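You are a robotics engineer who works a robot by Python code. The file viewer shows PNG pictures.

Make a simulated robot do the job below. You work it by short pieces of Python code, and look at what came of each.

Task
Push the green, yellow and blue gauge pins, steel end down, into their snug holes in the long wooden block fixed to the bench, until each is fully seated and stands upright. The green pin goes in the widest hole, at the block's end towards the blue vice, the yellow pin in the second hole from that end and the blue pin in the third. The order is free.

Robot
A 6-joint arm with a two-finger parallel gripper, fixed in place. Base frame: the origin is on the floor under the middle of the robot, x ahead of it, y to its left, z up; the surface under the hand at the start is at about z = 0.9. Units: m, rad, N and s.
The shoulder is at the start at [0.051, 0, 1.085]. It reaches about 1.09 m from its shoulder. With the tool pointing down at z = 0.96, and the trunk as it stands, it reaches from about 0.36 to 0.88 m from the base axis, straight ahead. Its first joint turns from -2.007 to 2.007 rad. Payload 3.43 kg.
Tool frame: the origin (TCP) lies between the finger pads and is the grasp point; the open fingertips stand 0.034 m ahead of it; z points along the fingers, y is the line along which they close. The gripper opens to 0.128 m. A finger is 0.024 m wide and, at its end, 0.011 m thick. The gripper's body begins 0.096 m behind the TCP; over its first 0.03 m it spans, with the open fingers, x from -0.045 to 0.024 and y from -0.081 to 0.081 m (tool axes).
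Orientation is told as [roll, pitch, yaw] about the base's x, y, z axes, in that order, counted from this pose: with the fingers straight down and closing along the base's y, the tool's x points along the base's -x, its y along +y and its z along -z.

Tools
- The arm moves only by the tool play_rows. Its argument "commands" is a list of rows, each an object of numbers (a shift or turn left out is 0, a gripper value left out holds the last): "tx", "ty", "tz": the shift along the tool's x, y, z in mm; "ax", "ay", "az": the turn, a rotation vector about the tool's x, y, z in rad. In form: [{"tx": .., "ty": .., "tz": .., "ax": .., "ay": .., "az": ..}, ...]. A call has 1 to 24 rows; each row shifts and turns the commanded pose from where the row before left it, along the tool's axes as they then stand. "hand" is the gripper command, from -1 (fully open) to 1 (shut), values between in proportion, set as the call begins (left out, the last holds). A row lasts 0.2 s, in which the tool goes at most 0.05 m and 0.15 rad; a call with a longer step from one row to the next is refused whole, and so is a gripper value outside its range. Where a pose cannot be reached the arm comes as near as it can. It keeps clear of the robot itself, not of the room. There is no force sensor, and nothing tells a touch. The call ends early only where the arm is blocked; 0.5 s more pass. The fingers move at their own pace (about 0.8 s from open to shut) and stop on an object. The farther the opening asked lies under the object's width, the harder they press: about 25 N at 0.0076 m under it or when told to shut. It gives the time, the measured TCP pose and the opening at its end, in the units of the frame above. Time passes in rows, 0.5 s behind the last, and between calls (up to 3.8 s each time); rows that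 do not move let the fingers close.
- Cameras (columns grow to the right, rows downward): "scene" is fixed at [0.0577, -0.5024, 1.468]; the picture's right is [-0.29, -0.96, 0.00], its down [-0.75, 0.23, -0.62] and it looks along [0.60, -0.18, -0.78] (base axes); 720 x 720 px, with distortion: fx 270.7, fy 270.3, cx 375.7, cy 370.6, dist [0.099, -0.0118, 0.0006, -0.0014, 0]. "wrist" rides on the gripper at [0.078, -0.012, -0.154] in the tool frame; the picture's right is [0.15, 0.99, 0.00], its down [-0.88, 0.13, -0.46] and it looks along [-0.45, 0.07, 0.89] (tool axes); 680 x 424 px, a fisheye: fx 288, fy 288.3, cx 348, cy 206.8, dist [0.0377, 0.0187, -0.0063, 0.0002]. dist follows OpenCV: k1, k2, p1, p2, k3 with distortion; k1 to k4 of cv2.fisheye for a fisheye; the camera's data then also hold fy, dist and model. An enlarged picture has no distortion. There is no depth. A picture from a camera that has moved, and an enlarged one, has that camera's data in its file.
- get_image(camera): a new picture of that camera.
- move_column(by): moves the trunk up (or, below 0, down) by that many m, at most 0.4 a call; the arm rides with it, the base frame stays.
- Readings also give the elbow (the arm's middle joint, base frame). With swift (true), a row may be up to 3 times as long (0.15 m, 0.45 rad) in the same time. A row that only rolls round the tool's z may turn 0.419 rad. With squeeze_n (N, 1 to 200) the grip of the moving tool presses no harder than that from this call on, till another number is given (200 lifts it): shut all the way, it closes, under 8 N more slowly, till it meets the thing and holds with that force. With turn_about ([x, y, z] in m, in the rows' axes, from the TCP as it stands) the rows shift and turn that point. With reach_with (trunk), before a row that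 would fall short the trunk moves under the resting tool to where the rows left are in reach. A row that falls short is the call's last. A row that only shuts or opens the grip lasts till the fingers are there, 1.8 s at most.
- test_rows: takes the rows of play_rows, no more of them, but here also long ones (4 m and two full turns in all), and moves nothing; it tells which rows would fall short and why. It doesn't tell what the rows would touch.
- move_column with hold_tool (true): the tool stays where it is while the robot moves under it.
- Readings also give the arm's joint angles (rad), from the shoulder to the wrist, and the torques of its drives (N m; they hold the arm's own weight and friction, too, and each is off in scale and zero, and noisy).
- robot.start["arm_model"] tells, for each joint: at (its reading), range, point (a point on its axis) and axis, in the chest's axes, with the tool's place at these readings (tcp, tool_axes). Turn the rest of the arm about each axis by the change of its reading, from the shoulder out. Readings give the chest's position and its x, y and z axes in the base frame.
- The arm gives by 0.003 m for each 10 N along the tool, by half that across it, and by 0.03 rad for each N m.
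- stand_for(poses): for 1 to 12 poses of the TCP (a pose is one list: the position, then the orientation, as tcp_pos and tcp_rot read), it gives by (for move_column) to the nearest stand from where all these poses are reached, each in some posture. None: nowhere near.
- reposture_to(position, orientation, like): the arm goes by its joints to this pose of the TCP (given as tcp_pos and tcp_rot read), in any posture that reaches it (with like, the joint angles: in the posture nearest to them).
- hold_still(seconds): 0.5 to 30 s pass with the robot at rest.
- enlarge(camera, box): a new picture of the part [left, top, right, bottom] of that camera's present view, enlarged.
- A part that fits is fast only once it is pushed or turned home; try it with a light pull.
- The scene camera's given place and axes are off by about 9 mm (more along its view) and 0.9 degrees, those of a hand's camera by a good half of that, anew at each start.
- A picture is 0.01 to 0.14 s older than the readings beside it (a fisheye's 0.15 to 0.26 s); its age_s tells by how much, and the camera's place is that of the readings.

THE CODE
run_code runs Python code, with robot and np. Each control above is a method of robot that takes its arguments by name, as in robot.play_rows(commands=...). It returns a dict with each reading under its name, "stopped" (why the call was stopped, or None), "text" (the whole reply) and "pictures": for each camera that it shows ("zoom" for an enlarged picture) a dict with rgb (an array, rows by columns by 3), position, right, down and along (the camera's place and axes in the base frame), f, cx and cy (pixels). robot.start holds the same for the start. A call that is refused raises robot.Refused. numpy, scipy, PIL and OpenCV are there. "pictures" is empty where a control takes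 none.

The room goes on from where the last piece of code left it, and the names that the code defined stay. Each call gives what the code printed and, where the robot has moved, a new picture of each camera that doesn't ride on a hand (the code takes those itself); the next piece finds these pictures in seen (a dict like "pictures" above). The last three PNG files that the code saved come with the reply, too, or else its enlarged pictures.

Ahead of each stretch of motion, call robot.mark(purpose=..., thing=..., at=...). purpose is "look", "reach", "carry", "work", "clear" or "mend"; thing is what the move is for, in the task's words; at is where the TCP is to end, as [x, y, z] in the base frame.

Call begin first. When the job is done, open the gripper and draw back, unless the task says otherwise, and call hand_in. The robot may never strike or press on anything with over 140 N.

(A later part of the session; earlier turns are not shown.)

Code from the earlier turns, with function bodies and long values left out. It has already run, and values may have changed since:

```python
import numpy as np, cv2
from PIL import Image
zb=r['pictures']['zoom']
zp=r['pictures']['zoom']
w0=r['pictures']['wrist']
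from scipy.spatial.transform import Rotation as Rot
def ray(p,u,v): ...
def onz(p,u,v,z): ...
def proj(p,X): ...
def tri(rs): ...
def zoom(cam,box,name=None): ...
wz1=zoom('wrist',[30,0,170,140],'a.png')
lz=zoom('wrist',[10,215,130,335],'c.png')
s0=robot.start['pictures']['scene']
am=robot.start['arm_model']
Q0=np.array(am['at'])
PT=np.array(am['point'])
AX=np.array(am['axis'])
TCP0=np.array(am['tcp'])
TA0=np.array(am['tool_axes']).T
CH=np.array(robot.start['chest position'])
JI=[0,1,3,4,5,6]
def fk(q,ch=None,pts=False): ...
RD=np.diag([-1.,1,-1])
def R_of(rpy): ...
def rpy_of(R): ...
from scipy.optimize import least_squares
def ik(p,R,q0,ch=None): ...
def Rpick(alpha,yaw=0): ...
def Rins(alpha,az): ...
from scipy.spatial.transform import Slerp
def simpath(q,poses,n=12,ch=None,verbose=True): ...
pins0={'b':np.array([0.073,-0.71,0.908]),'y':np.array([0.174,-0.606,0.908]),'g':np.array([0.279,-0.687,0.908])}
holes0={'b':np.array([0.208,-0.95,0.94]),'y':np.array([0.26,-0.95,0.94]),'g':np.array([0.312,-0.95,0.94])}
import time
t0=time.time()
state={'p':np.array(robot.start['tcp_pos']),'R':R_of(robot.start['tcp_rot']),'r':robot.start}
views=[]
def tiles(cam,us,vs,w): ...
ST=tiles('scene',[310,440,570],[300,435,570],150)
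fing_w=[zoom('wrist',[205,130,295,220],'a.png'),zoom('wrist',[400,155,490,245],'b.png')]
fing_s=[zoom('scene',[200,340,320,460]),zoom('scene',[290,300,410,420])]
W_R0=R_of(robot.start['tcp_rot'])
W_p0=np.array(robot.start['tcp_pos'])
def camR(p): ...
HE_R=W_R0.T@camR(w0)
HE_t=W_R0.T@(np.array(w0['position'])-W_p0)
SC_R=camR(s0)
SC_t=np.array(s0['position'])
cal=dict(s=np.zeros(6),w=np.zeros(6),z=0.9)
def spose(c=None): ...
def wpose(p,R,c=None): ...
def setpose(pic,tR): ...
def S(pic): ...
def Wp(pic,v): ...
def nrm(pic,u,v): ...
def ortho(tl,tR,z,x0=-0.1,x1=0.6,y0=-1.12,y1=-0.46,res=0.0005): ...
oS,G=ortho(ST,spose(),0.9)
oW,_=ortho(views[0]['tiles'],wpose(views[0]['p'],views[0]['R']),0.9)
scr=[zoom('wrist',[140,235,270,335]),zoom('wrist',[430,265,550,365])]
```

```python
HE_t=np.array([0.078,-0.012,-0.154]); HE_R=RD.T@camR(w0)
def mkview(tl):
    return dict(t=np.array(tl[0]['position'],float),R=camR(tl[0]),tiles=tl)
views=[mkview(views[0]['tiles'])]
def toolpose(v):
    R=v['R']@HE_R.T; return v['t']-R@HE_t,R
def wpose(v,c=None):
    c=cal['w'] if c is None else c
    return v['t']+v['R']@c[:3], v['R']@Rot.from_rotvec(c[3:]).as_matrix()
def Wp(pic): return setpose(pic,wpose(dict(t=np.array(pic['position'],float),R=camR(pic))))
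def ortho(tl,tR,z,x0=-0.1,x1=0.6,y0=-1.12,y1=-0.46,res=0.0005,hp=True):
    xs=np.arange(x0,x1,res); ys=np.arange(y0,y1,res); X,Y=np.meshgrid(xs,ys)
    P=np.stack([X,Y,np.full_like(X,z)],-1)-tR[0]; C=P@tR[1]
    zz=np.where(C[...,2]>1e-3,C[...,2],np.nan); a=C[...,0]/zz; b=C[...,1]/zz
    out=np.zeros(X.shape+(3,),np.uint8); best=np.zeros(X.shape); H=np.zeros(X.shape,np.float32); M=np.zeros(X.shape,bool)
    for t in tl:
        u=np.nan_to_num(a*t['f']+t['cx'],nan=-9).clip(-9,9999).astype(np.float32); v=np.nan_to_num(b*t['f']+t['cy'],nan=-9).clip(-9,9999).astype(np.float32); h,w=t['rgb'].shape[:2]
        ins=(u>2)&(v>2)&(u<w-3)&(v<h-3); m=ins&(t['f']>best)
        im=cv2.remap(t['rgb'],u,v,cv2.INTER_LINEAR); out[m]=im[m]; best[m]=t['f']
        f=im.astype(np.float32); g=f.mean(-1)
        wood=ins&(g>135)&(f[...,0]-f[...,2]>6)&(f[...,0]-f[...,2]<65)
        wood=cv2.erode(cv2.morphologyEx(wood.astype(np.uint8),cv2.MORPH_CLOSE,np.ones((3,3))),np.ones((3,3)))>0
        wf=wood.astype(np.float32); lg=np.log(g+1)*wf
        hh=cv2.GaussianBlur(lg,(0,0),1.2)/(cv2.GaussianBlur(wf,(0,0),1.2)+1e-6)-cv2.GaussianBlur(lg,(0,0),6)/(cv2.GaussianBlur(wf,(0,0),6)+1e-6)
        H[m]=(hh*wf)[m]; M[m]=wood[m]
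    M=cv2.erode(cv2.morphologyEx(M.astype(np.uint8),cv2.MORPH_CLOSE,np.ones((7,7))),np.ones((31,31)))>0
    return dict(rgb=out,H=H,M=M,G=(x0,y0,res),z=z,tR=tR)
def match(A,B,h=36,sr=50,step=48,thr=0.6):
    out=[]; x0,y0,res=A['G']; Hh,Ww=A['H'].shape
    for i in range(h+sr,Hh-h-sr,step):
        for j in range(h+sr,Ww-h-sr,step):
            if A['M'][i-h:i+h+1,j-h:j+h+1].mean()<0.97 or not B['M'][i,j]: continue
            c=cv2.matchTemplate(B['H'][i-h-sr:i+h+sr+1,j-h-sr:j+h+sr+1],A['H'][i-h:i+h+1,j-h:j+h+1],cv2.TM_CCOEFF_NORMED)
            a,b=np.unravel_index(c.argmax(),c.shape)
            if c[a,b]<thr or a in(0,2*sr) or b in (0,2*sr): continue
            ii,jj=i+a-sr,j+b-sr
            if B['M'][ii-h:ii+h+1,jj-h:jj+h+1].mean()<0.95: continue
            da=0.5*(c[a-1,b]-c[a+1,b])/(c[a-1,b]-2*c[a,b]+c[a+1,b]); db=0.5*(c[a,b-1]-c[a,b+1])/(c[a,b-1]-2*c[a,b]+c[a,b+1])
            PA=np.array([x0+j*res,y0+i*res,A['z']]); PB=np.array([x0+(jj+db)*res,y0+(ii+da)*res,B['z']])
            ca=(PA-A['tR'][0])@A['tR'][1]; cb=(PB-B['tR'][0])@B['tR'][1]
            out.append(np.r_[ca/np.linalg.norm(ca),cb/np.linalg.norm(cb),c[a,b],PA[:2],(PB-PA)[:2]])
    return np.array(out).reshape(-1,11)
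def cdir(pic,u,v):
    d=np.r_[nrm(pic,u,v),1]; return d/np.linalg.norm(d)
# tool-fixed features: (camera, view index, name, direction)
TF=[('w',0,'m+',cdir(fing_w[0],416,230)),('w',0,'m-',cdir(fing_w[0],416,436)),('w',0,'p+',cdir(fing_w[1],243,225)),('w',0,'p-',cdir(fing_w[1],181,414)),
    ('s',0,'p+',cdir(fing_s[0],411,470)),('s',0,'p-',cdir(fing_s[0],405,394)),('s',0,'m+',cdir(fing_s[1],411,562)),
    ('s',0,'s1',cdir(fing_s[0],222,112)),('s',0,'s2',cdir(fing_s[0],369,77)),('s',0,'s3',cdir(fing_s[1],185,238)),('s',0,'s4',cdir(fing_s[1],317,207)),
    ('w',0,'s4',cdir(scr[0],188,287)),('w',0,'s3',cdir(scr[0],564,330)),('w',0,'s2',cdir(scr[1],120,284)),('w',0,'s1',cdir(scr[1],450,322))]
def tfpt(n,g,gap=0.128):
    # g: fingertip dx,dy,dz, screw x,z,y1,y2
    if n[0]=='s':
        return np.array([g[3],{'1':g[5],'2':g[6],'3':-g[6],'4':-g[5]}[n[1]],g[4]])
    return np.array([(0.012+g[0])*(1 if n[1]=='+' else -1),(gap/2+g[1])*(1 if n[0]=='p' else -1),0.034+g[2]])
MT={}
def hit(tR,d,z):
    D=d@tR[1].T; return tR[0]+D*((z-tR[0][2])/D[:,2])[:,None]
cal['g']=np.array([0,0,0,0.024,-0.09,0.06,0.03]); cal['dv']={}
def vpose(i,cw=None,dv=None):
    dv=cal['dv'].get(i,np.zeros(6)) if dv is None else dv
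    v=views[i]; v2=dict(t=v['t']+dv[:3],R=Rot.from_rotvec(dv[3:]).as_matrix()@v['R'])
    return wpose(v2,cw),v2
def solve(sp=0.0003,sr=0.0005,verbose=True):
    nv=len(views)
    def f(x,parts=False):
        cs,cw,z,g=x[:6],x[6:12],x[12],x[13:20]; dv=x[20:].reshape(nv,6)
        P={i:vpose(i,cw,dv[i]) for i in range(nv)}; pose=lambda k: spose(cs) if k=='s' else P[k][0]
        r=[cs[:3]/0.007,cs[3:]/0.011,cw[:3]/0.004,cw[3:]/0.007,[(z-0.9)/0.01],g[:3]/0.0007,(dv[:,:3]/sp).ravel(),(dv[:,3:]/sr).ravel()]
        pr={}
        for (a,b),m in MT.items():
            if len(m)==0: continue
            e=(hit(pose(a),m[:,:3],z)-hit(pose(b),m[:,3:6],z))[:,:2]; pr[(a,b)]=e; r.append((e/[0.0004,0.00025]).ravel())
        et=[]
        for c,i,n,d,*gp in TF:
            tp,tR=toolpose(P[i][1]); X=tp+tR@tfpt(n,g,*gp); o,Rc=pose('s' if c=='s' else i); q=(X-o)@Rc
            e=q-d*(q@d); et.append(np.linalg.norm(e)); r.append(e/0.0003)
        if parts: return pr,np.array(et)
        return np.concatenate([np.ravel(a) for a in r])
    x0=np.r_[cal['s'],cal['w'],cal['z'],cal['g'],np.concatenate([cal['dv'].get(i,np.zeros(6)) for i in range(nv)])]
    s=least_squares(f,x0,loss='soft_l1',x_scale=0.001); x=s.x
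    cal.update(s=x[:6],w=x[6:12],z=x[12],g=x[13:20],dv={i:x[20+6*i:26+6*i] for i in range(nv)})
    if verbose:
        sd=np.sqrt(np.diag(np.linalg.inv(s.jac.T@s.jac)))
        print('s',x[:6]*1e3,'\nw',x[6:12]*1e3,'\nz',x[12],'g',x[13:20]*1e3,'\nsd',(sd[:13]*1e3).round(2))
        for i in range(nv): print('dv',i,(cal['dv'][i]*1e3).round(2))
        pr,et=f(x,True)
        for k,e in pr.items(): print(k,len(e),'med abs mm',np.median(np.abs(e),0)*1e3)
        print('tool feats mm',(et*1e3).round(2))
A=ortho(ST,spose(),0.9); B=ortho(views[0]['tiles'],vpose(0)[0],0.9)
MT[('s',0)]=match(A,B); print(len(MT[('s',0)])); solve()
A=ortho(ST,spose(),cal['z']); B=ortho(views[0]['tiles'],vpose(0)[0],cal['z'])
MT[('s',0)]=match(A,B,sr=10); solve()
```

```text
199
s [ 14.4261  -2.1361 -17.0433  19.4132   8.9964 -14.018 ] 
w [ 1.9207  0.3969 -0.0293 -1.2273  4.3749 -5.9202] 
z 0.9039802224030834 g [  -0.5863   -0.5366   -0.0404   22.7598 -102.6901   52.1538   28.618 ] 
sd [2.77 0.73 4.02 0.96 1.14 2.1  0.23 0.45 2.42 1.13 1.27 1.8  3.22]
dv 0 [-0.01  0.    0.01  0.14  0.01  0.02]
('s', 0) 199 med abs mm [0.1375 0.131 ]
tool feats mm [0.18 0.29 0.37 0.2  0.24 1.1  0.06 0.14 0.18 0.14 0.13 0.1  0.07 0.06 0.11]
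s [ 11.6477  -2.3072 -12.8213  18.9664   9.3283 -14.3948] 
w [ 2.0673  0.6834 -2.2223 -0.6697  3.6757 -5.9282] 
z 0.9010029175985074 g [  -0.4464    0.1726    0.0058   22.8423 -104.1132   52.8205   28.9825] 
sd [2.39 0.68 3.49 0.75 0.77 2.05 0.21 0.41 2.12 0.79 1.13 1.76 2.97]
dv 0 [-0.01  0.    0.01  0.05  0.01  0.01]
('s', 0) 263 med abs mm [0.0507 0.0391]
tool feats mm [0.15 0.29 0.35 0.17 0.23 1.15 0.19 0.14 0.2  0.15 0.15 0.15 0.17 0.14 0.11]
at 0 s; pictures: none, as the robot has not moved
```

```python
TF=[t for t in TF if not (t[0]=='s' and t[2]=='p-')]; solve(verbose=False)
zt=cal['z']; print(zt)
for n,pts in dict(g=[(216,73),(250,141),(293,246)],y=[(146,284),(179,371),(226,507)],b=[(426,421),(475,521),(549,680)]).items():
    P=[onz(S(zp),u,v,zt+0.008) for u,v in pts]; print(n,*P,np.linalg.norm(P[1]-P[0]),np.linalg.norm(P[2]-P[1]))
    pins0[n]=(P[1]+P[2])/2
for n,a,b in [('g',(239,161),(282,605)),('y',(305,244),(254,540)),('b',(379,335),(222.5,465))]:
    X,e=tri([ray(S(zb),*a),ray(Wp(wz1),*b)]); print(n,X,e); holes0[n]=X
cmd=dict(p=toolpose(views[0])[0].copy(),R=RD.copy()); print(cmd)
def handval(g): return float(np.clip(1-2*g/0.128,-1,1))
def rows_from(poses):
    p,R=cmd['p'],cmd['R']; rows=[]
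    for p1,R1 in poses:
        t=R.T@(p1-p)*1e3; a=Rot.from_matrix(R.T@R1).as_rotvec()
        rows.append(dict(tx=float(t[0]),ty=float(t[1]),tz=float(t[2]),ax=float(a[0]),ay=float(a[1]),az=float(a[2]))); p,R=p1,R1
    return rows
def ease(n,k=0.3):
    # trapezoid profile, n steps
    t=(np.arange(n)+0.5)/n; v=np.minimum(1,np.minimum(t,1-t)/k+0.08); return np.cumsum(v)/v.sum()
def bez(ctrl,Rs,rs=None,vmax=0.04,wmax=0.125,nmin=2):
    # bezier through control points from the commanded pose; rotation runs between path fractions rs
    C=np.array([cmd['p']]+list(ctrl)); R0=cmd['R']; u=np.linspace(0,1,400); from scipy.special import comb
    n=len(C)-1; P=sum(comb(n,i)*((u**i)*(1-u)**(n-i))[:,None]*C[i] for i in range(n+1))
    L=np.r_[0,np.cumsum(np.linalg.norm(np.diff(P,axis=0),axis=1))]; fr=L/L[-1] if L[-1]>1e-9 else u
    a,b=rs or (0,1); w=np.clip((fr-a)/(b-a),0,1)
    if rs: w=0.5*w+0.5*(3*w**2-2*w**3)
    rv=Rot.from_matrix(R0.T@Rs).as_rotvec(); ang=np.linalg.norm(rv)
    T=np.r_[0,np.cumsum(np.hypot(np.diff(L)/vmax,np.diff(w)*ang/wmax)+1e-9)]
    N=max(nmin,int(np.ceil(T[-1]*1.3))); out=[]
    for s in ease(N):
        uu=np.interp(s*T[-1],T,u); out.append((np.array([np.interp(uu,u,P[:,k]) for k in range(3)]),R0@Rot.from_rotvec(rv*np.interp(uu,u,w)).as_matrix()))
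    return out
LOG=[]
def play(poses,**kw):
    rows=rows_from(poses); r=robot.play_rows(commands=rows,**kw)
    cmd['p'],cmd['R']=poses[-1][0].copy(),poses[-1][1].copy(); state['r']=r
    e=np.array(r['tcp_pos'])-cmd['p']; er=Rot.from_matrix(R_of(r['tcp_rot'])@cmd['R'].T).as_rotvec()
    print('rows',len(rows),'stopped',r['stopped'],'t',r['t'],'tcp',r['tcp_pos'],'err mm',(e*1e3).round(1),'mrad',(er*1e3).round(1),'gap',r['finger_gap'],'\n  q',r['joint angles'],'tau',r['joint torques'],'chest',r['chest position'])
    LOG.append(dict(p=cmd['p'].copy(),R=cmd['R'].copy(),r={k:v for k,v in r.items() if k!='pictures'})); return r
Rp=Rpick(70)
pre=pins0['b']-Rp[:,2]*0.027+np.array([0,0,0.075])
path=bez([pre+[0.03,0.03,0.08],pre],Rp)
print(len(path),robot.test_rows(commands=rows_from(path))['text'])
robot.mark(purpose='reach',thing='blue gauge pin',at=[float(x) for x in pins0['b']-Rp[:,2]*0.027])
r=play(path,hand=handval(0.045)); print(r['text'])
w1=robot.get_image(camera='wrist')['pictures']['wrist']; Image.fromarray(w1['rgb']).save('a.png')
tp,tR=toolpose(mkview([w1])); print('from cam',(tp-cmd['p'])*1e3,Rot.from_matrix(tR@cmd['R'].T).as_rotvec()*1e3)
```

```text
0.8999754915741783
g [ 0.3512 -0.6772  0.908 ] [ 0.3063 -0.6782  0.908 ] [ 0.2453 -0.6751  0.908 ] 0.0449756089090996 0.061074938982231965
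y [ 0.2502 -0.5974  0.908 ] [ 0.206  -0.5975  0.908 ] [ 0.1452 -0.5959  0.908 ] 0.04423916675941721 0.06082394698598637
b [ 0.1497 -0.6975  0.908 ] [ 0.1063 -0.6973  0.908 ] [ 0.046  -0.6955  0.908 ] 0.04343483675593805 0.06035487761079354
g [ 0.3043 -0.9278  0.9411] [np.float64(0.00013182602171029974), np.float64(0.00013182602171021165)]
y [ 0.2542 -0.9267  0.9422] [np.float64(5.01017400200145e-05), np.float64(5.010174002005622e-05)]
b [ 0.2047 -0.9275  0.9414] [np.float64(4.94418545757947e-05), np.float64(4.944185457593964e-05)]
{'p': array([ 0.3028, -0.48  ,  1.1454]), 'R': array([[-1.,  0.,  0.],
       [ 0.,  1.,  0.],
       [ 0.,  0., -1.]])}
13 every row is in reach
rows 13 stopped None t 3.1 tcp [0.0668, -0.696, 1.0095] err mm [-0.1  0.4  1.2] mrad [ 0.9  4.1 -2.7] gap 0.0451 
  q [1.669, 0.695, 0.0, 1.302, 0.37, 1.204, -1.81] tau [0.48, -21.11, 0.5, -14.04, 0.43, 0.05, -0.02] chest [0.0508, -0.001, 1.0849]
t: 3.1
tcp_pos: [0.0668, -0.696, 1.0095]
tcp_rot: [0.001, -0.345, -0.003]
finger_gap: 0.0451
joint angles: [1.669, 0.695, 0.0, 1.302, 0.37, 1.204, -1.81]
joint torques: [0.48, -21.11, 0.5, -14.04, 0.43, 0.05, -0.02]
elbow: [0.0195, -0.2994, 1.3814]
joints allow a turn about the tool's z of: [4.712, -1.047]
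trunk travel left (down, up): [-0.6, 0.19]
chest position: [0.0508, -0.001, 1.0849]
chest axes: [[1.0, 0.0, 0.0001], [0.0, 1.0, 0.0001], [-0.0001, -0.0001, 1.0]]
from cam [1.4918 0.0043 0.1092] [ 3.3398  4.3615 -4.0794]
at 3 s; pictures: scene, a.png
```

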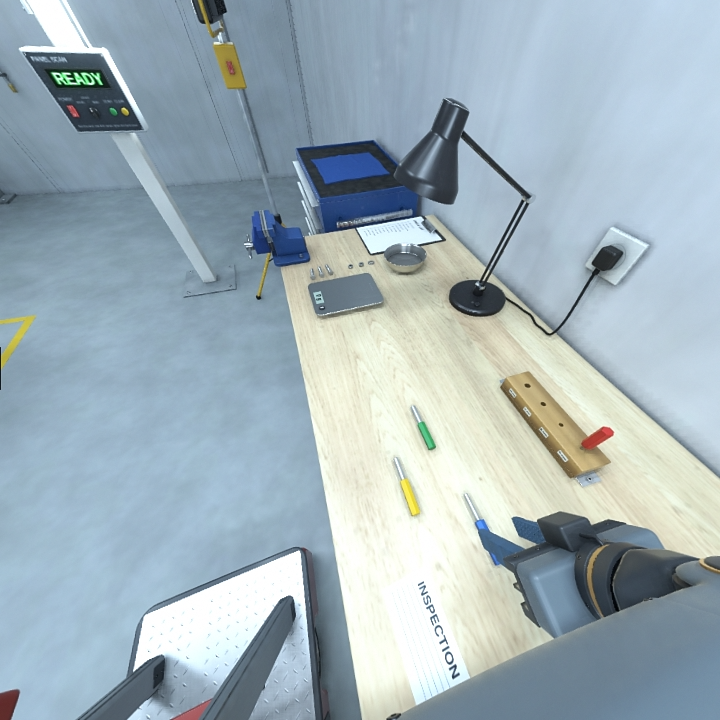

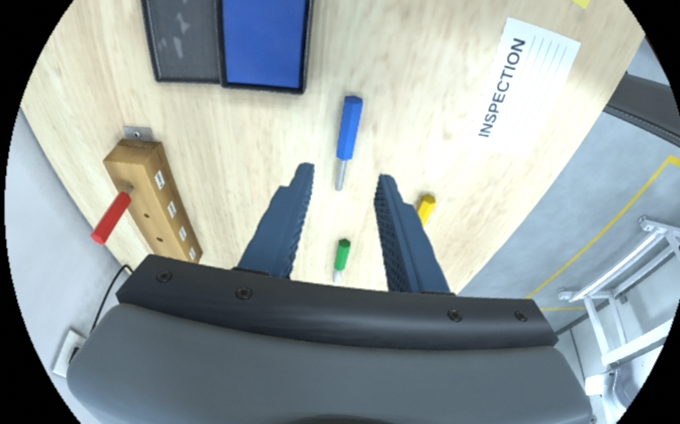

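```python
tl=[zoom('wrist',b) for b in ([130,80,290,240],[230,20,390,180],[330,20,490,180],[420,60,580,220],[270,140,430,300],[380,140,540,300])]
views.append(mkview(tl))
A=ortho(ST,spose(),cal['z']); O={0:ortho(views[0]['tiles'],vpose(0)[0],cal['z']),1:ortho(tl,vpose(1)[0],cal['z'])}
MT[('s',1)]=match(A,O[1],sr=20); MT[(0,1)]=match(O[0],O[1],sr=20); print(np.median(MT[('s',1)][:,9:],0))
solve()
bz=zoom('wrist',[290,88,400,198],'a.png'); fz=zoom('wrist',[290,140,400,250],'b.png')
sfz=zoom('scene',[445,475,565,595],'c.png')
```

```text
[-0.0006 -0.0019]
s [ 10.0444  -3.2129 -11.3406  18.638    7.6116 -12.1448] 
w [ 1.8258  0.4783 -3.626  -2.7604  5.1457 -8.1207] 
z 0.899780981007999 g [  -0.2739    0.5204   -0.4188   23.2223 -105.006    53.1476   29.1604] 
sd [0.92 0.53 1.69 0.66 0.63 1.45 0.2  0.45 1.46 0.83 1.06 1.18 1.05]
dv 0 [ 0.3  -0.26 -0.09 -0.58  0.55 -0.16]
dv 1 [-0.33  0.27  0.1   0.59 -0.75  1.11]
('s', 0) 263 med abs mm [0.0599 0.0427]
('s', 1) 51 med abs mm [0.0961 0.0305]
(0, 1) 43 med abs mm [0.0703 0.0536]
tool feats mm [0.08 0.35 0.3  0.3  0.22 0.16 0.18 0.17 0.2  0.17 0.06 0.08 0.08 0.11]
at 3 s; pictures: a.png, b.png, c.png
```

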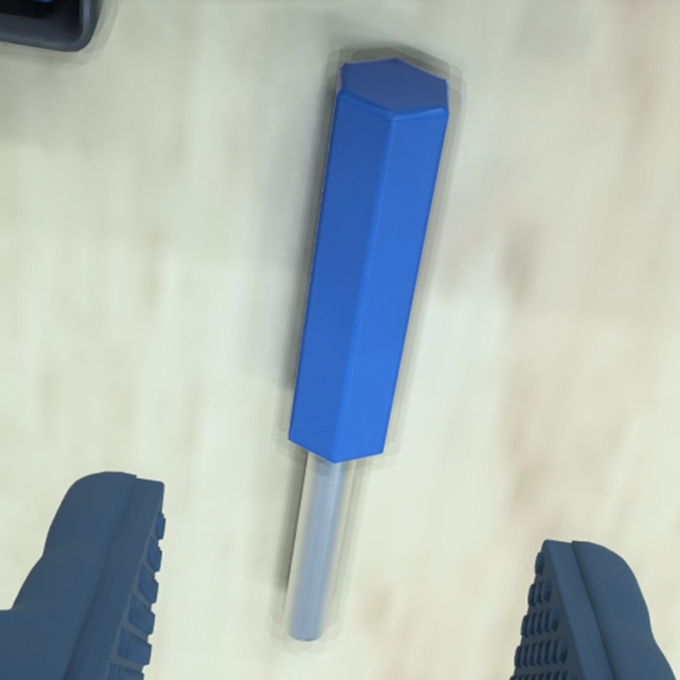

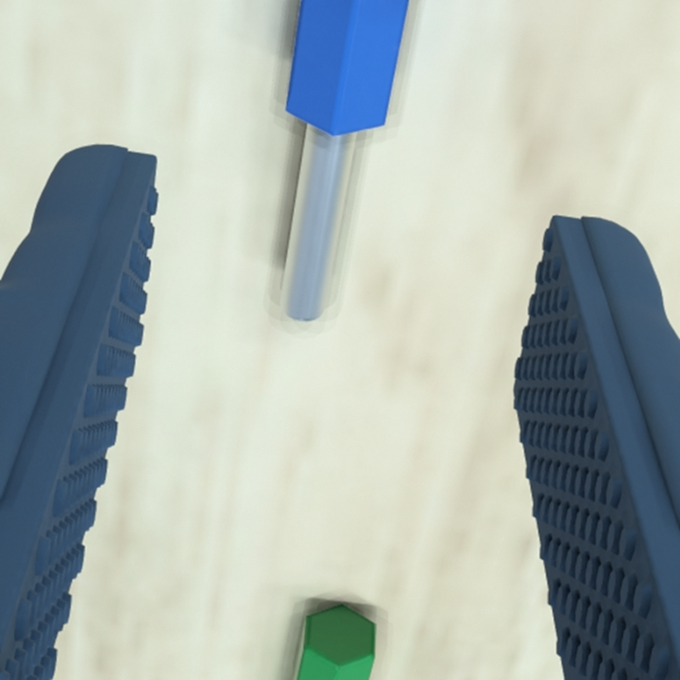

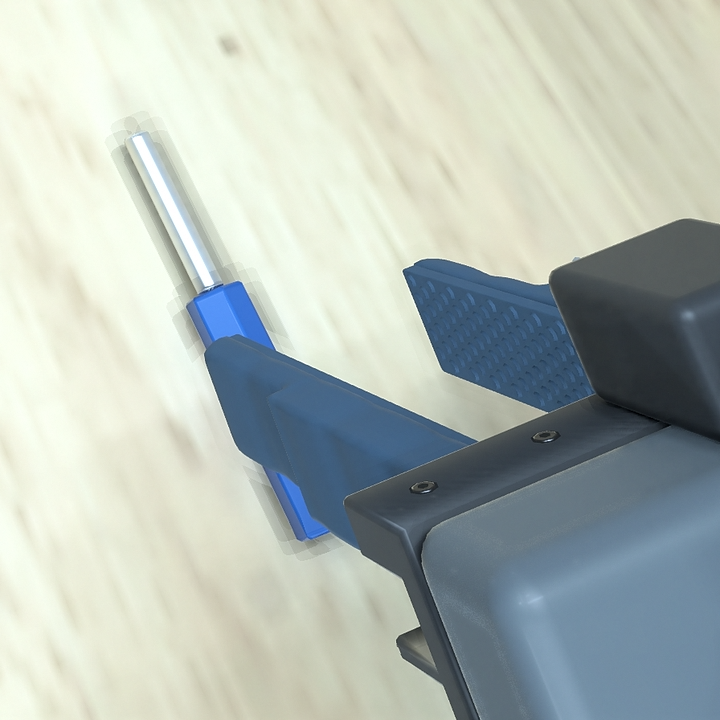

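```python
TF+= [('w',1,'m+',cdir(fz,157,155),0.0451),('w',1,'p+',cdir(fz,553,215),0.0451),('s',1,'m-',cdir(sfz,403,270),0.0451),('s',1,'m+',cdir(sfz,441,369),0.0451)]
solve()
def V(pic,i): return setpose(pic,vpose(i)[0])
def pinframe(yaw,pitch,roll=0): return Rot.from_euler('ZYX',[yaw,pitch,roll]).as_matrix()
obs=[(0,0,(394,114)),(0,1,(448,107)),(0,2,(446,79)),(0,3,(396,58)),(0,4,(342,65)),(0,5,(337,94)),(1,0,(334,463)),(1,1,(384,452)),(1,5,(288,438))]
def fb(x):
    c=x[:3]; F=pinframe(*x[3:6]); r,L,Ls=x[6:9]; out=[]
    for e,k,uv in obs:
        X=c+F@np.array([(e-1)*L,r*np.sin(k*np.pi/3),r*np.cos(k*np.pi/3)]); out.append(proj(V(bz,1),X)-uv)
    out.append(proj(V(bz,1),c+F@[Ls,0,0.0035])-(304,641))
    out.append(proj(S(sfz),c+F@[Ls,0,0.002])-(137,134)); out.append(proj(S(sfz),c+F@[0,0,0.002])-(211,289))
    out.append(proj(S(zp),c+F@[-L,0,0.0])-(548,678))
    return np.concatenate(out)
s=least_squares(fb,[0.106,-0.697,0.908,0,0,0,0.009,0.06,0.044],x_scale=[1e-3]*3+[1e-2]*3+[1e-3]*3); print(s.x,s.fun.round(1)); bfit=s.x
print(toolpose(vpose(1)[1])[0],cmd['p'])
```

```text
s [  9.989   -3.0954 -11.0186  18.4871   7.6335 -12.2427] 
w [ 1.8199  0.5403 -3.8206 -2.7114  5.0596 -8.1225] 
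z 0.8997644303397105 g [  -0.3555    0.6695   -0.4727   23.2086 -105.1683   53.1851   29.1815] 
sd [0.64 0.49 1.35 0.63 0.62 1.41 0.19 0.46 1.02 0.79 1.03 1.15 0.92]
dv 0 [ 0.36 -0.18 -0.07 -0.61  0.5  -0.19]
dv 1 [-0.4   0.19  0.08  0.64 -0.71  1.1 ]
('s', 0) 263 med abs mm [0.0606 0.0434]
('s', 1) 51 med abs mm [0.0971 0.031 ]
(0, 1) 43 med abs mm [0.0684 0.054 ]
tool feats mm [0.12 0.48 0.21 0.14 0.34 0.07 0.18 0.17 0.19 0.16 0.05 0.07 0.07 0.1  0.1  0.29 0.45 0.2 ]
[ 0.1056 -0.6968  0.908   0.0015 -0.0179 -0.0184  0.0088  0.0587  0.0444] [-1.1  0.9 -0.   1.5  1.4  0.9 -1.4 -0.  -1.3 -1.6  1.4 -2.3  1.  -0.5 -1.7  0.4  1.5  1.8 -0.5 -0.6 -1.1 -0.1  1.2  1.7 -1.8 -0.6]
[ 0.0681 -0.696   1.0086] [ 0.0669 -0.6964  1.0083]
at 3 s; pictures: none, as the robot has not moved
```

```python
ALPHA=76
def grasp_pose(front,yaw=0,back=0.028,clear=0.0018):
    R=Rpick(ALPHA,yaw); d=np.array([np.cos(yaw),np.sin(yaw),0])
    z=cal['z']+clear-(R@[0.012,0,0.034])[2]
    g=np.array(front)-d*back; s=(g[2]-z)/R[2,2]
    return g-R[:,2]*s,R
def look(name=None):
    w=robot.get_image(camera='wrist')['pictures']['wrist']
    if name: Image.fromarray(w['rgb']).save(name)
    tp,tR=toolpose(mkview([w])); print('from cam: mm',((tp-cmd['p'])*1e3).round(2),'mrad',(Rot.from_matrix(tR@cmd['R'].T).as_rotvec()*1e3).round(1)); return w
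gp,gR=grasp_pose(bfit[:3]); print(gp)
tgt=gp-np.array([0.0008,0.0003,0])
robot.mark(purpose='reach',thing='blue gauge pin',at=[float(x) for x in gp])
r=play(bez([tgt+[0,0,0.03],tgt],gR,vmax=0.022))
w2=look(); z2=zoom('wrist',[280,105,410,235],'a.png'); s2=zoom('scene',[445,475,565,595],'b.png')
```

```text
[ 0.0703 -0.6968  0.9375]
rows 5 stopped None t 4.6 tcp [0.0697, -0.6976, 0.939] err mm [ 0.2 -0.5  1.5] mrad [-1.9  0.3 -3.5] gap 0.0451 
  q [1.632, 0.75, 0.0, 1.361, 0.281, 1.059, -1.772] tau [0.36, -20.86, 0.74, -14.01, 0.4, -0.11, 0.0] chest [0.0509, -0.0009, 1.0849]
from cam: mm [-0.14  0.64 -0.05] mrad [-0.9  0.2 -1.9]
at 5 s; pictures: scene, a.png, b.png
```

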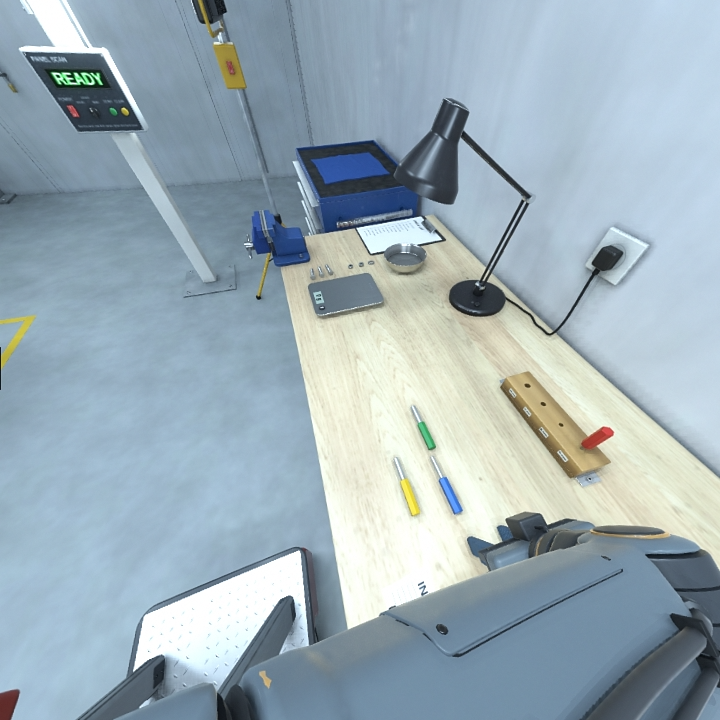

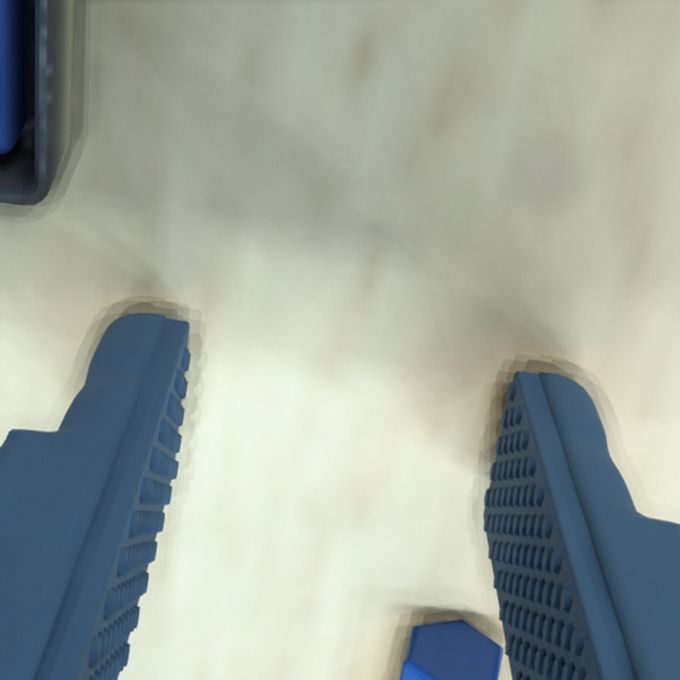

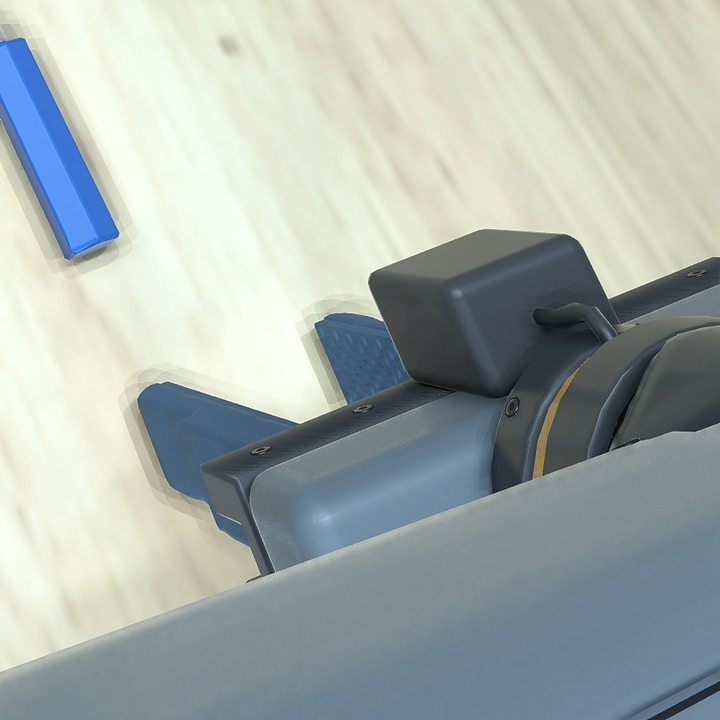

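```python
zp2=zoom('scene',[380,420,500,540],'a.png'); Image.fromarray(w2['rgb']).save('b.png'); z2b=zoom('wrist',[320,190,430,300],'c.png')
zchk=zoom('scene',[480,350,640,510]); print('block diff',np.abs(zchk['rgb'].astype(int)-zb['rgb']).mean())
zchk=zoom('scene',[360,390,540,570]); 
for n,(u,v) in dict(g=(270,190),y=(200,430)).items(): print(n,np.abs(zchk['rgb'][v-70:v+70,u-50:u+50].astype(int)-zp['rgb'][v-70:v+70,u-50:u+50]).mean())
```

```text
block diff 3.103476723251029
g 12.1915
y 18.812
at 5 s; pictures: a.png, b.png, c.png
```

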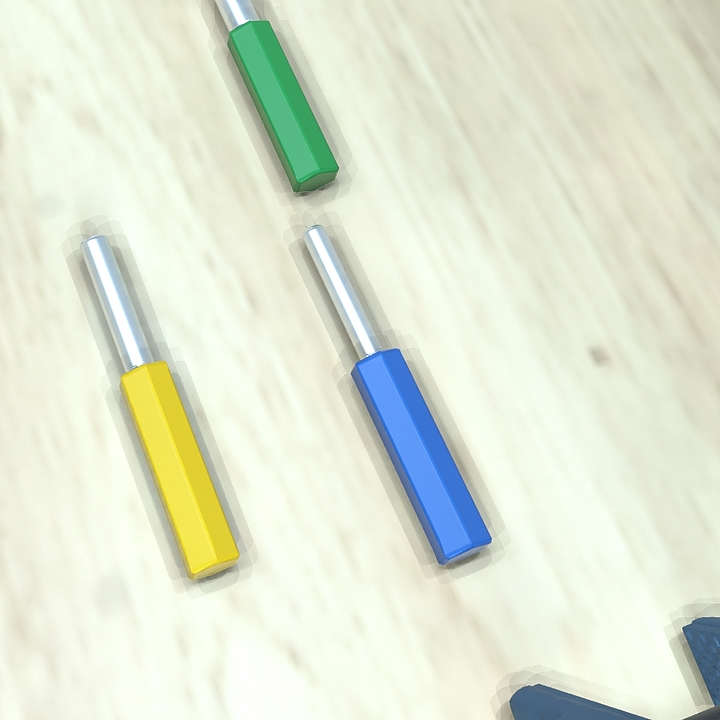

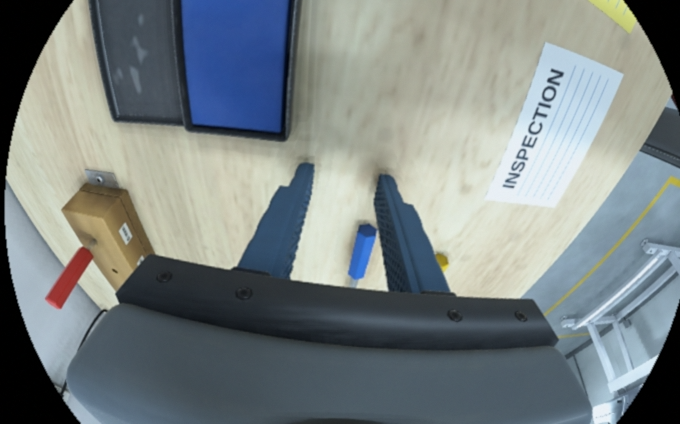

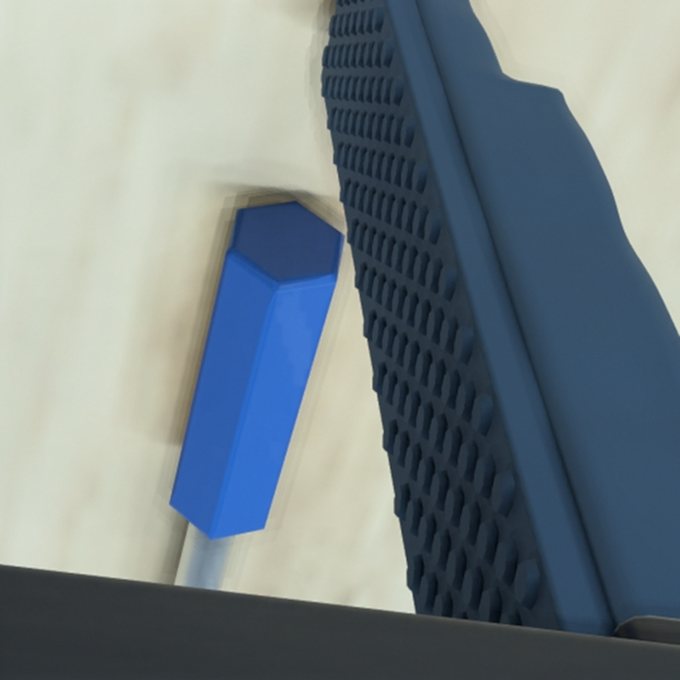

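```python
tl=[zoom('wrist',b) for b in ([130,110,290,270],[270,20,430,180],[380,60,540,220],[370,140,530,300])]
views.append(mkview(tl)); O[2]=ortho(tl,vpose(2)[0],cal['z']); A=ortho(ST,spose(),cal['z'])
MT[('s',2)]=match(A,O[2],sr=20,step=30); MT[(1,2)]=match(O[1],O[2],sr=20,step=30)
TF+=[('s',2,'m-',cdir(s2,314,323),0.0451)]
solve()
def fitpin(hexobs,pts,x0,r=0.009,L=0.059,Ls=0.0445):
    def fb(x):
        c=x[:3]; F=pinframe(*x[3:6]); out=[]
        for pic,e,k,uv in hexobs:
            X=c+F@np.array([(e-1)*L,r*np.sin(k*np.pi/3),r*np.cos(k*np.pi/3)]); out.append(proj(pic,X)-uv)
        for pic,X,uv in pts: out.append(proj(pic,c+F@np.array(X))-uv)
        out.append([(c[2]-cal['z']-0.0082)/0.0005,x[4]/0.01])
        return np.concatenate(out)
    s=least_squares(fb,x0,x_scale=[1e-3]*3+[1e-2]*3); print(s.x,s.fun.round(1)); return s.x
pw=V(z2b,2); ps=S(zp2)
bfit=fitpin([(pw,0,0,(277,288)),(pw,0,1,(337,277)),(pw,0,2,(343,235)),(pw,0,3,(295,201)),(pw,0,4,(236,210)),(pw,0,5,(228,250)),(pw,1,0,(212,540)),(pw,1,1,(265,528)),(pw,1,5,(170,503))],
   [(ps,[0.0445,0,0.002],(314,227)),(ps,[0,0,0.002],(372,353))],[0.18,-0.68,0.908,0,0,0])
for n,pts in dict(g=[(245,24),(316,183)],y=[(94,238),(139,366),(214,570)]).items():
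    print(n,*[onz(ps,u,v,cal['z']+0.009) for u,v in pts])
```

```text
s [  9.5518  -2.759  -10.7014  18.5546   7.4475 -13.2767] 
w [ 1.9252  0.437  -4.234  -3.3915  4.4741 -7.5371] 
z 0.8995792614391269 g [  -0.2993    0.739    -0.5713   23.4291 -105.4902   53.2176   29.1989] 
sd [0.53 0.45 1.38 0.61 0.6  1.3  0.16 0.49 1.06 0.61 0.89 1.01 0.99]
dv 0 [ 0.4  -0.04 -0.17 -0.37  1.06 -0.42]
dv 1 [-0.76  0.47 -0.14  0.48 -0.21  0.81]
dv 2 [ 0.03 -0.28  0.85 -0.05 -0.41  0.11]
('s', 0) 263 med abs mm [0.0628 0.0465]
('s', 1) 51 med abs mm [0.0778 0.0305]
(0, 1) 43 med abs mm [0.0633 0.0588]
('s', 2) 59 med abs mm [0.0612 0.0223]
(1, 2) 60 med abs mm [0.0408 0.0232]
tool feats mm [0.1  0.37 0.21 0.16 0.34 0.08 0.16 0.16 0.19 0.17 0.04 0.08 0.08 0.11 0.14 0.25 0.55 0.16 0.16]
[ 0.1863 -0.6696  0.9028  0.0095 -0.0403  0.1584] [  0.4  -2.3  -1.9  -0.1  -1.    0.2  -0.8   2.2   2.6   0.7   0.7   1.5  -0.   -0.5  -2.3   1.1   0.6   3.2  -0.1   2.1   1.2   6.3 -10.   -4. ]
g [ 0.3074 -0.6776  0.9086] [ 0.2445 -0.6764  0.9086]
y [ 0.2503 -0.5977  0.9086] [ 0.2068 -0.5968  0.9086] [ 0.1449 -0.5966  0.9086]
at 5 s; pictures: 058_zoom.png, 059_zoom.png, 060_zoom.png
```

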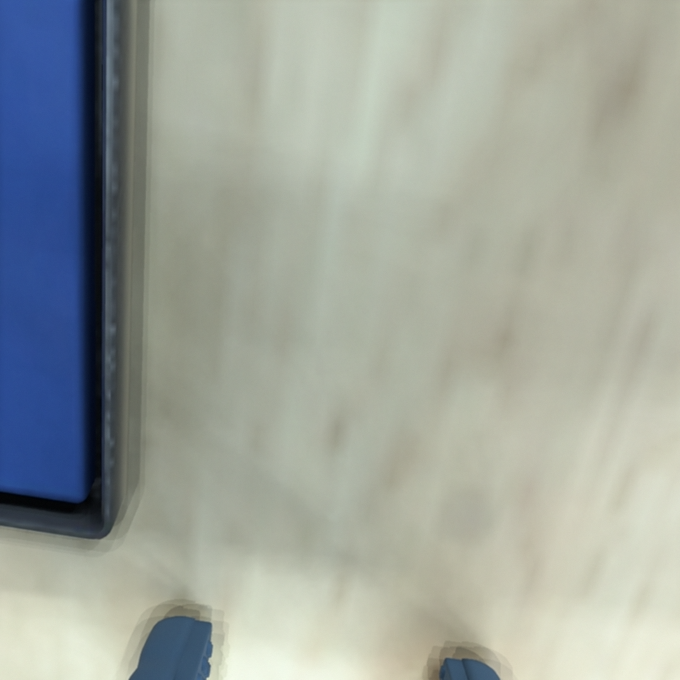

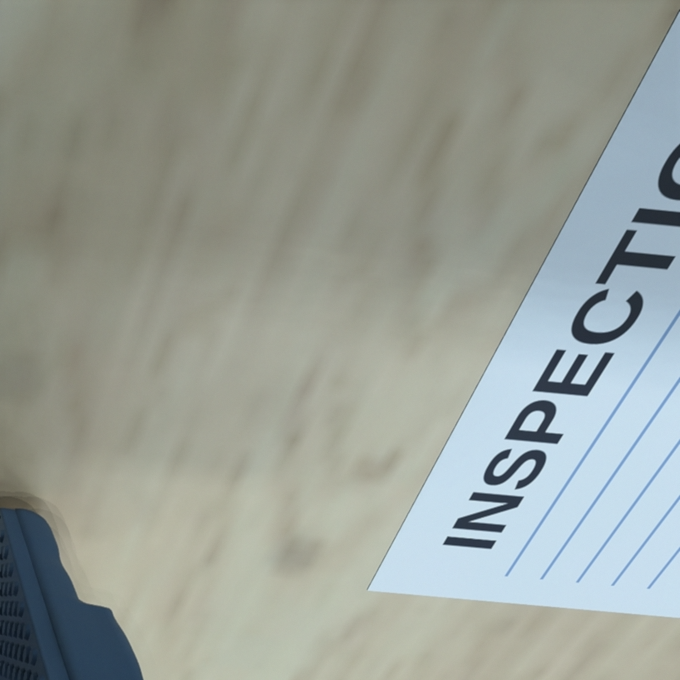

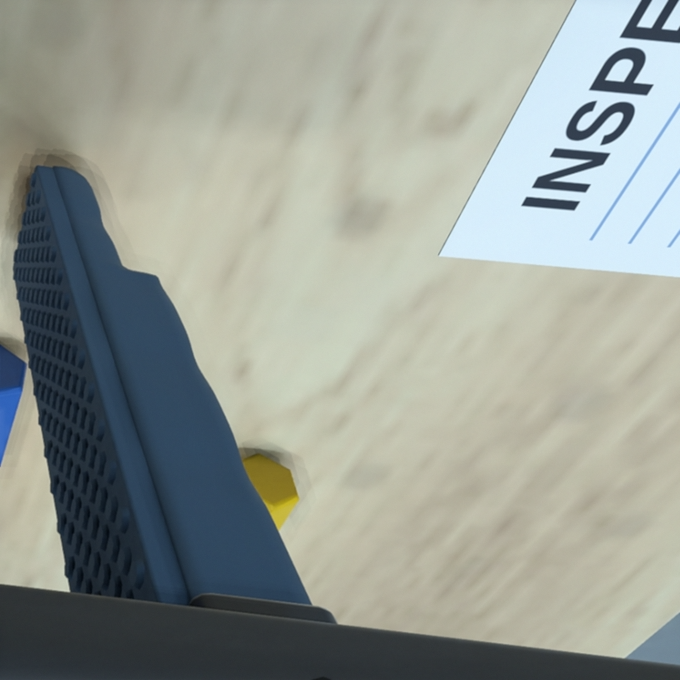

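```python
zs=zoom('scene',[405,445,485,525]); zw=zoom('wrist',[320,190,430,300])
print(z2b['position'],zw['position'],views[2]['t'],w2['position'],zw['age_s'],z2b['age_s'])
print(np.abs(zw['rgb'].astype(int)-z2b['rgb']).mean())
def drawpin(pic,c,F,rs=0.004,r=0.009,L=0.059,Ls=0.0445,col=(255,0,0),im=None):
    im=pic['rgb'].copy() if im is None else im
    P=lambda X: tuple(int(round(a*16)) for a in proj(pic,c+F@np.array(X)))
    for k in range(6):
        a,b=k*np.pi/3,(k+1)*np.pi/3
        for x in (0,-L): cv2.line(im,P([x,r*np.sin(a),r*np.cos(a)]),P([x,r*np.sin(b),r*np.cos(b)]),col,1,cv2.LINE_AA,4)
        cv2.line(im,P([0,r*np.sin(a),r*np.cos(a)]),P([-L,r*np.sin(a),r*np.cos(a)]),col,1,cv2.LINE_AA,4)
    for k in range(24):
        a,b=k*np.pi/12,(k+1)*np.pi/12
        for x in (0,Ls): cv2.line(im,P([x,rs*np.sin(a),rs*np.cos(a)]),P([x,rs*np.sin(b),rs*np.cos(b)]),col,1,cv2.LINE_AA,4)
    return im
Image.fromarray(drawpin(S(zs),bfit[:3],pinframe(*bfit[3:]))).save('a.png'); Image.fromarray(drawpin(V(zw,2),bfit[:3],pinframe(*bfit[3:]))).save('b.png')
```

```text
[-0.0436 -0.7081  1.068 ] [-0.0436 -0.7081  1.068 ] [-0.0436 -0.7081  1.068 ] [-0.0436 -0.7081  1.068 ] 0.212 0.212
3.717667243367935
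at 5 s; pictures: a.png, b.png
```

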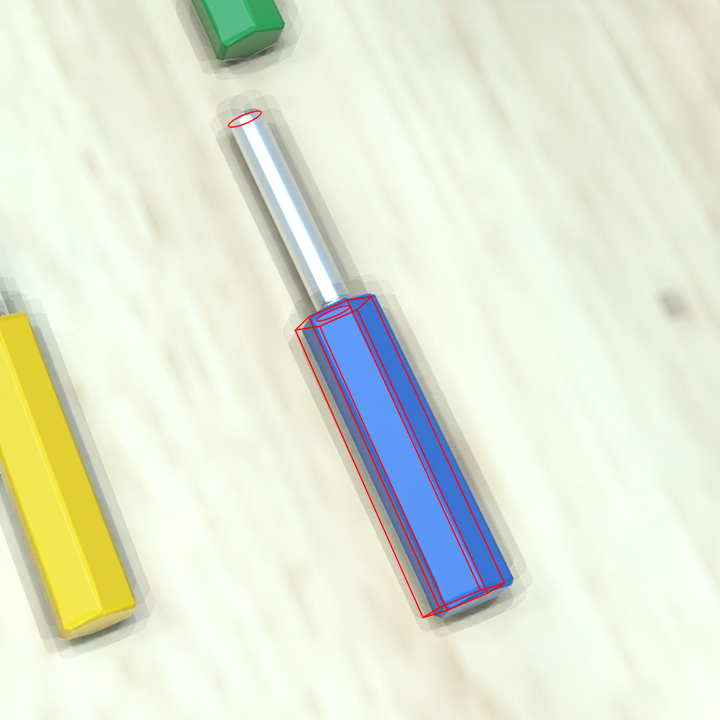

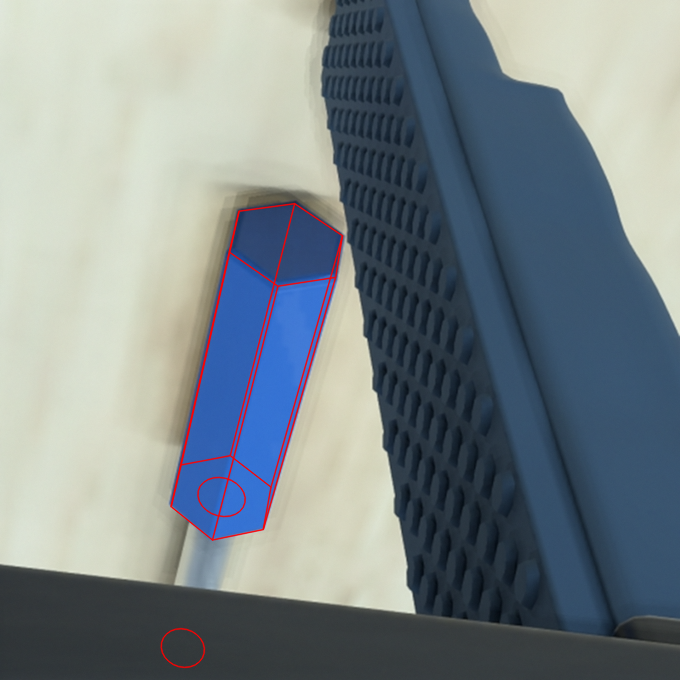

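```python
zc=cal['z']+0.0082
print('scene',[onz(S(zs),u,v,zc) for u,v in [(245,113),(333,305),(474,603)]])
print('scene old',[onz(S(zp),u,v,zc) for u,v in [(426,421),(475,521),(549,680)]])
print('wrist rear centre',onz(pw,286,243,zc),'front top',onz(pw,212,540,zc+0.009),'rear top',onz(pw,277,288,zc+0.009),'rear bottom',onz(pw,295,201,zc-0.009))
p1=V(bz,1);print('wrist old rear centre',onz(p1,394,86,zc),'front top',onz(p1,334,463,zc+0.009),'rear top',onz(p1,394,114,zc+0.009),'rear bottom',onz(p1,396,58,zc-0.009))
```

```text
scene [array([ 0.231 , -0.6689,  0.9078]), array([ 0.1867, -0.6689,  0.9078]), array([ 0.1254, -0.6697,  0.9078])]
scene old [array([ 0.1495, -0.6988,  0.9078]), array([ 0.1058, -0.6986,  0.9078]), array([ 0.0452, -0.6969,  0.9078])]
wrist rear centre [ 0.1199 -0.6717  0.9078] front top [ 0.1787 -0.6721  0.9168] rear top [ 0.1195 -0.6732  0.9168] rear bottom [ 0.1203 -0.6702  0.8988]
wrist old rear centre [ 0.0459 -0.6966  0.9078] front top [ 0.1049 -0.6966  0.9168] rear top [ 0.0454 -0.6964  0.9168] rear bottom [ 0.0461 -0.6966  0.8988]
at 5 s; pictures: none, as the robot has not moved
```

```python
gp,gR=grasp_pose([0.1867,-0.669,zc])
tgt=gp+[0,0,0.035]
robot.mark(purpose='mend',thing='blue gauge pin',at=[float(x) for x in gp])
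path=bez([cmd['p']+[0.005,0,0.04],tgt+[-0.02,-0.005,0.012],tgt],gR,vmax=0.03)
r=play(path+[path[-1]])
w3=look(); z3=zoom('wrist',[290,95,410,215],'a.png'); s3=zoom('scene',[400,440,500,540],'b.png')
```

```text
rows 6 stopped None t 6.0 tcp [0.1515, -0.6696, 0.9733] err mm [ 0.2 -0.6  1. ] mrad [-1.9  2.3 -3.5] gap 0.0451 
  q [1.51, 0.649, 0.0, 1.454, 0.283, 1.038, -1.653] tau [1.0, -19.8, 0.67, -14.02, 0.43, 0.06, -0.04] chest [0.0509, -0.001, 1.0848]
from cam: mm [0.86 0.97 1.12] mrad [-1.2  1.2 -2.4]
at 6 s; pictures: scene, a.png, b.png
```

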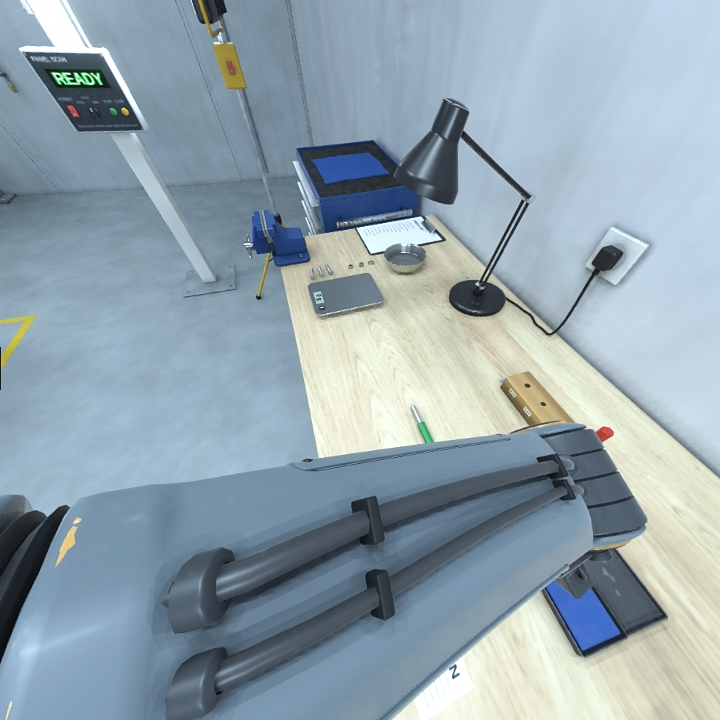

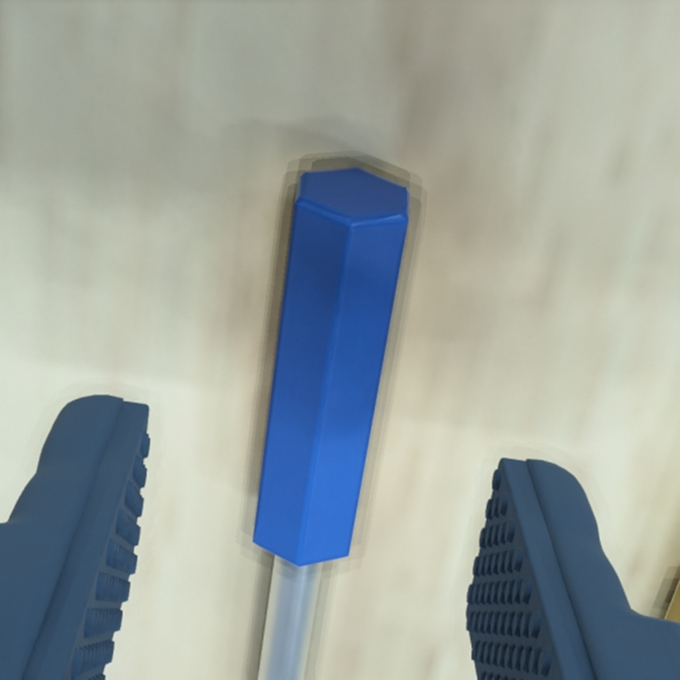

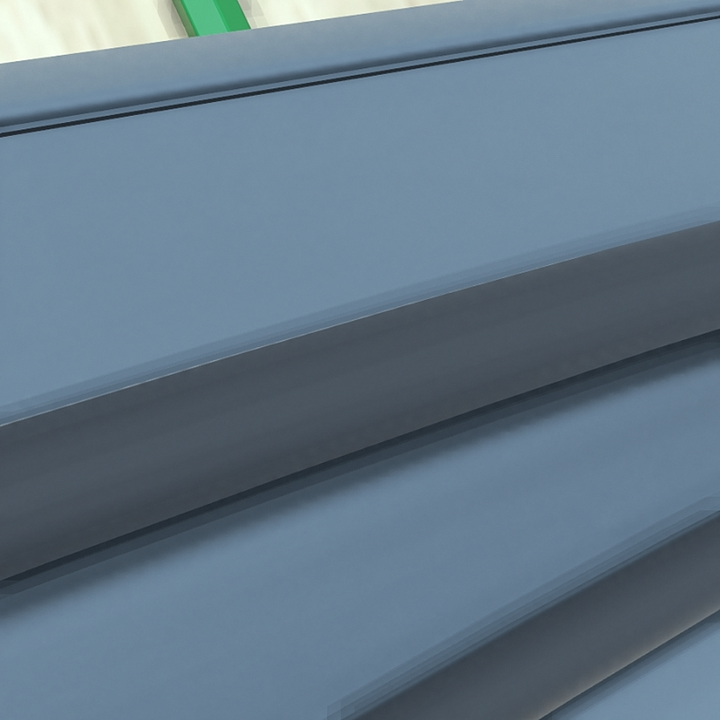

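```python
def addview(boxes,pairs=('s',),step=36,sr=14,verbose=False):
    tl=[zoom('wrist',b) for b in boxes]; views.append(mkview(tl)); i=len(views)-1
    O[i]=ortho(tl,vpose(i)[0],cal['z']); O['s']=ortho(ST,spose(),cal['z'])
    for k in pairs: MT[(k,i)]=match(O[k],O[i],sr=sr,step=step)
    solve(verbose=verbose); print('view',i,[len(MT[(k,i)]) for k in pairs],'dv',(cal['dv'][i]*1e3).round(2),'z',cal['z']); return i
BX=([130,90,290,250],[230,10,390,170],[360,30,520,190],[380,130,540,290])
i3=addview(BX,pairs=('s',1),verbose=True)
pw=V(z3,i3)
bfit=fitpin([(pw,0,0,(351,223)),(pw,0,1,(407,216)),(pw,0,2,(407,187)),(pw,0,3,(357,168)),(pw,0,4,(302,174)),(pw,0,5,(296,202)),(pw,1,0,(300,566)),(pw,1,1,(349,555)),(pw,1,5,(253,542))],[],[0.18,-0.68,0.908,0,0,0],r=0.0088)
```

```text
s [  9.9187  -2.5641 -10.7049  18.6478   7.322  -13.2103] 
w [ 1.9572  0.5851 -4.3179 -2.8234  4.2594 -7.4726] 
z 0.8993962259393048 g [  -0.2953    0.7565   -0.6257   23.3782 -105.5992   53.2208   29.2001] 
sd [0.68 0.49 1.49 0.6  0.58 1.44 0.17 0.51 1.08 0.68 0.93 1.13 1.09]
dv 0 [ 0.78  0.15 -0.34 -0.06  0.45 -0.22]
dv 1 [-0.37  0.6  -0.42  0.65 -0.75  1.16]
dv 2 [ 0.4  -0.12  0.57  0.09 -0.92  0.33]
dv 3 [-2.99 -1.13  0.31 -0.92  1.17 -0.64]
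('s', 0) 263 med abs mm [0.0624 0.047 ]
('s', 1) 51 med abs mm [0.0841 0.0314]
(0, 1) 43 med abs mm [0.0681 0.0648]
('s', 2) 59 med abs mm [0.0602 0.0231]
(1, 2) 60 med abs mm [0.043  0.0214]
('s', 3) 85 med abs mm [0.0495 0.0261]
(1, 3) 53 med abs mm [0.0751 0.0388]
tool feats mm [0.09 0.36 0.19 0.14 0.36 0.1  0.14 0.14 0.19 0.17 0.07 0.1  0.09 0.11 0.14 0.23 0.56 0.16 0.17]
view 3 [85, 53] dv [-2.99 -1.13  0.31 -0.92  1.17 -0.64] z 0.8993962259393048
[ 0.186  -0.6684  0.9077  0.0198 -0.0034  0.0125] [-0.2  0.2  0.4  0.7  1.2  1.8 -1.3 -0.2 -1.3 -0.8  0.6 -1.3 -0.3 -0.5 -0.6 -0.1  1.5  0.3  0.3 -0.3]
at 6 s; pictures: 069_zoom.png, 070_zoom.png, 071_zoom.png
```

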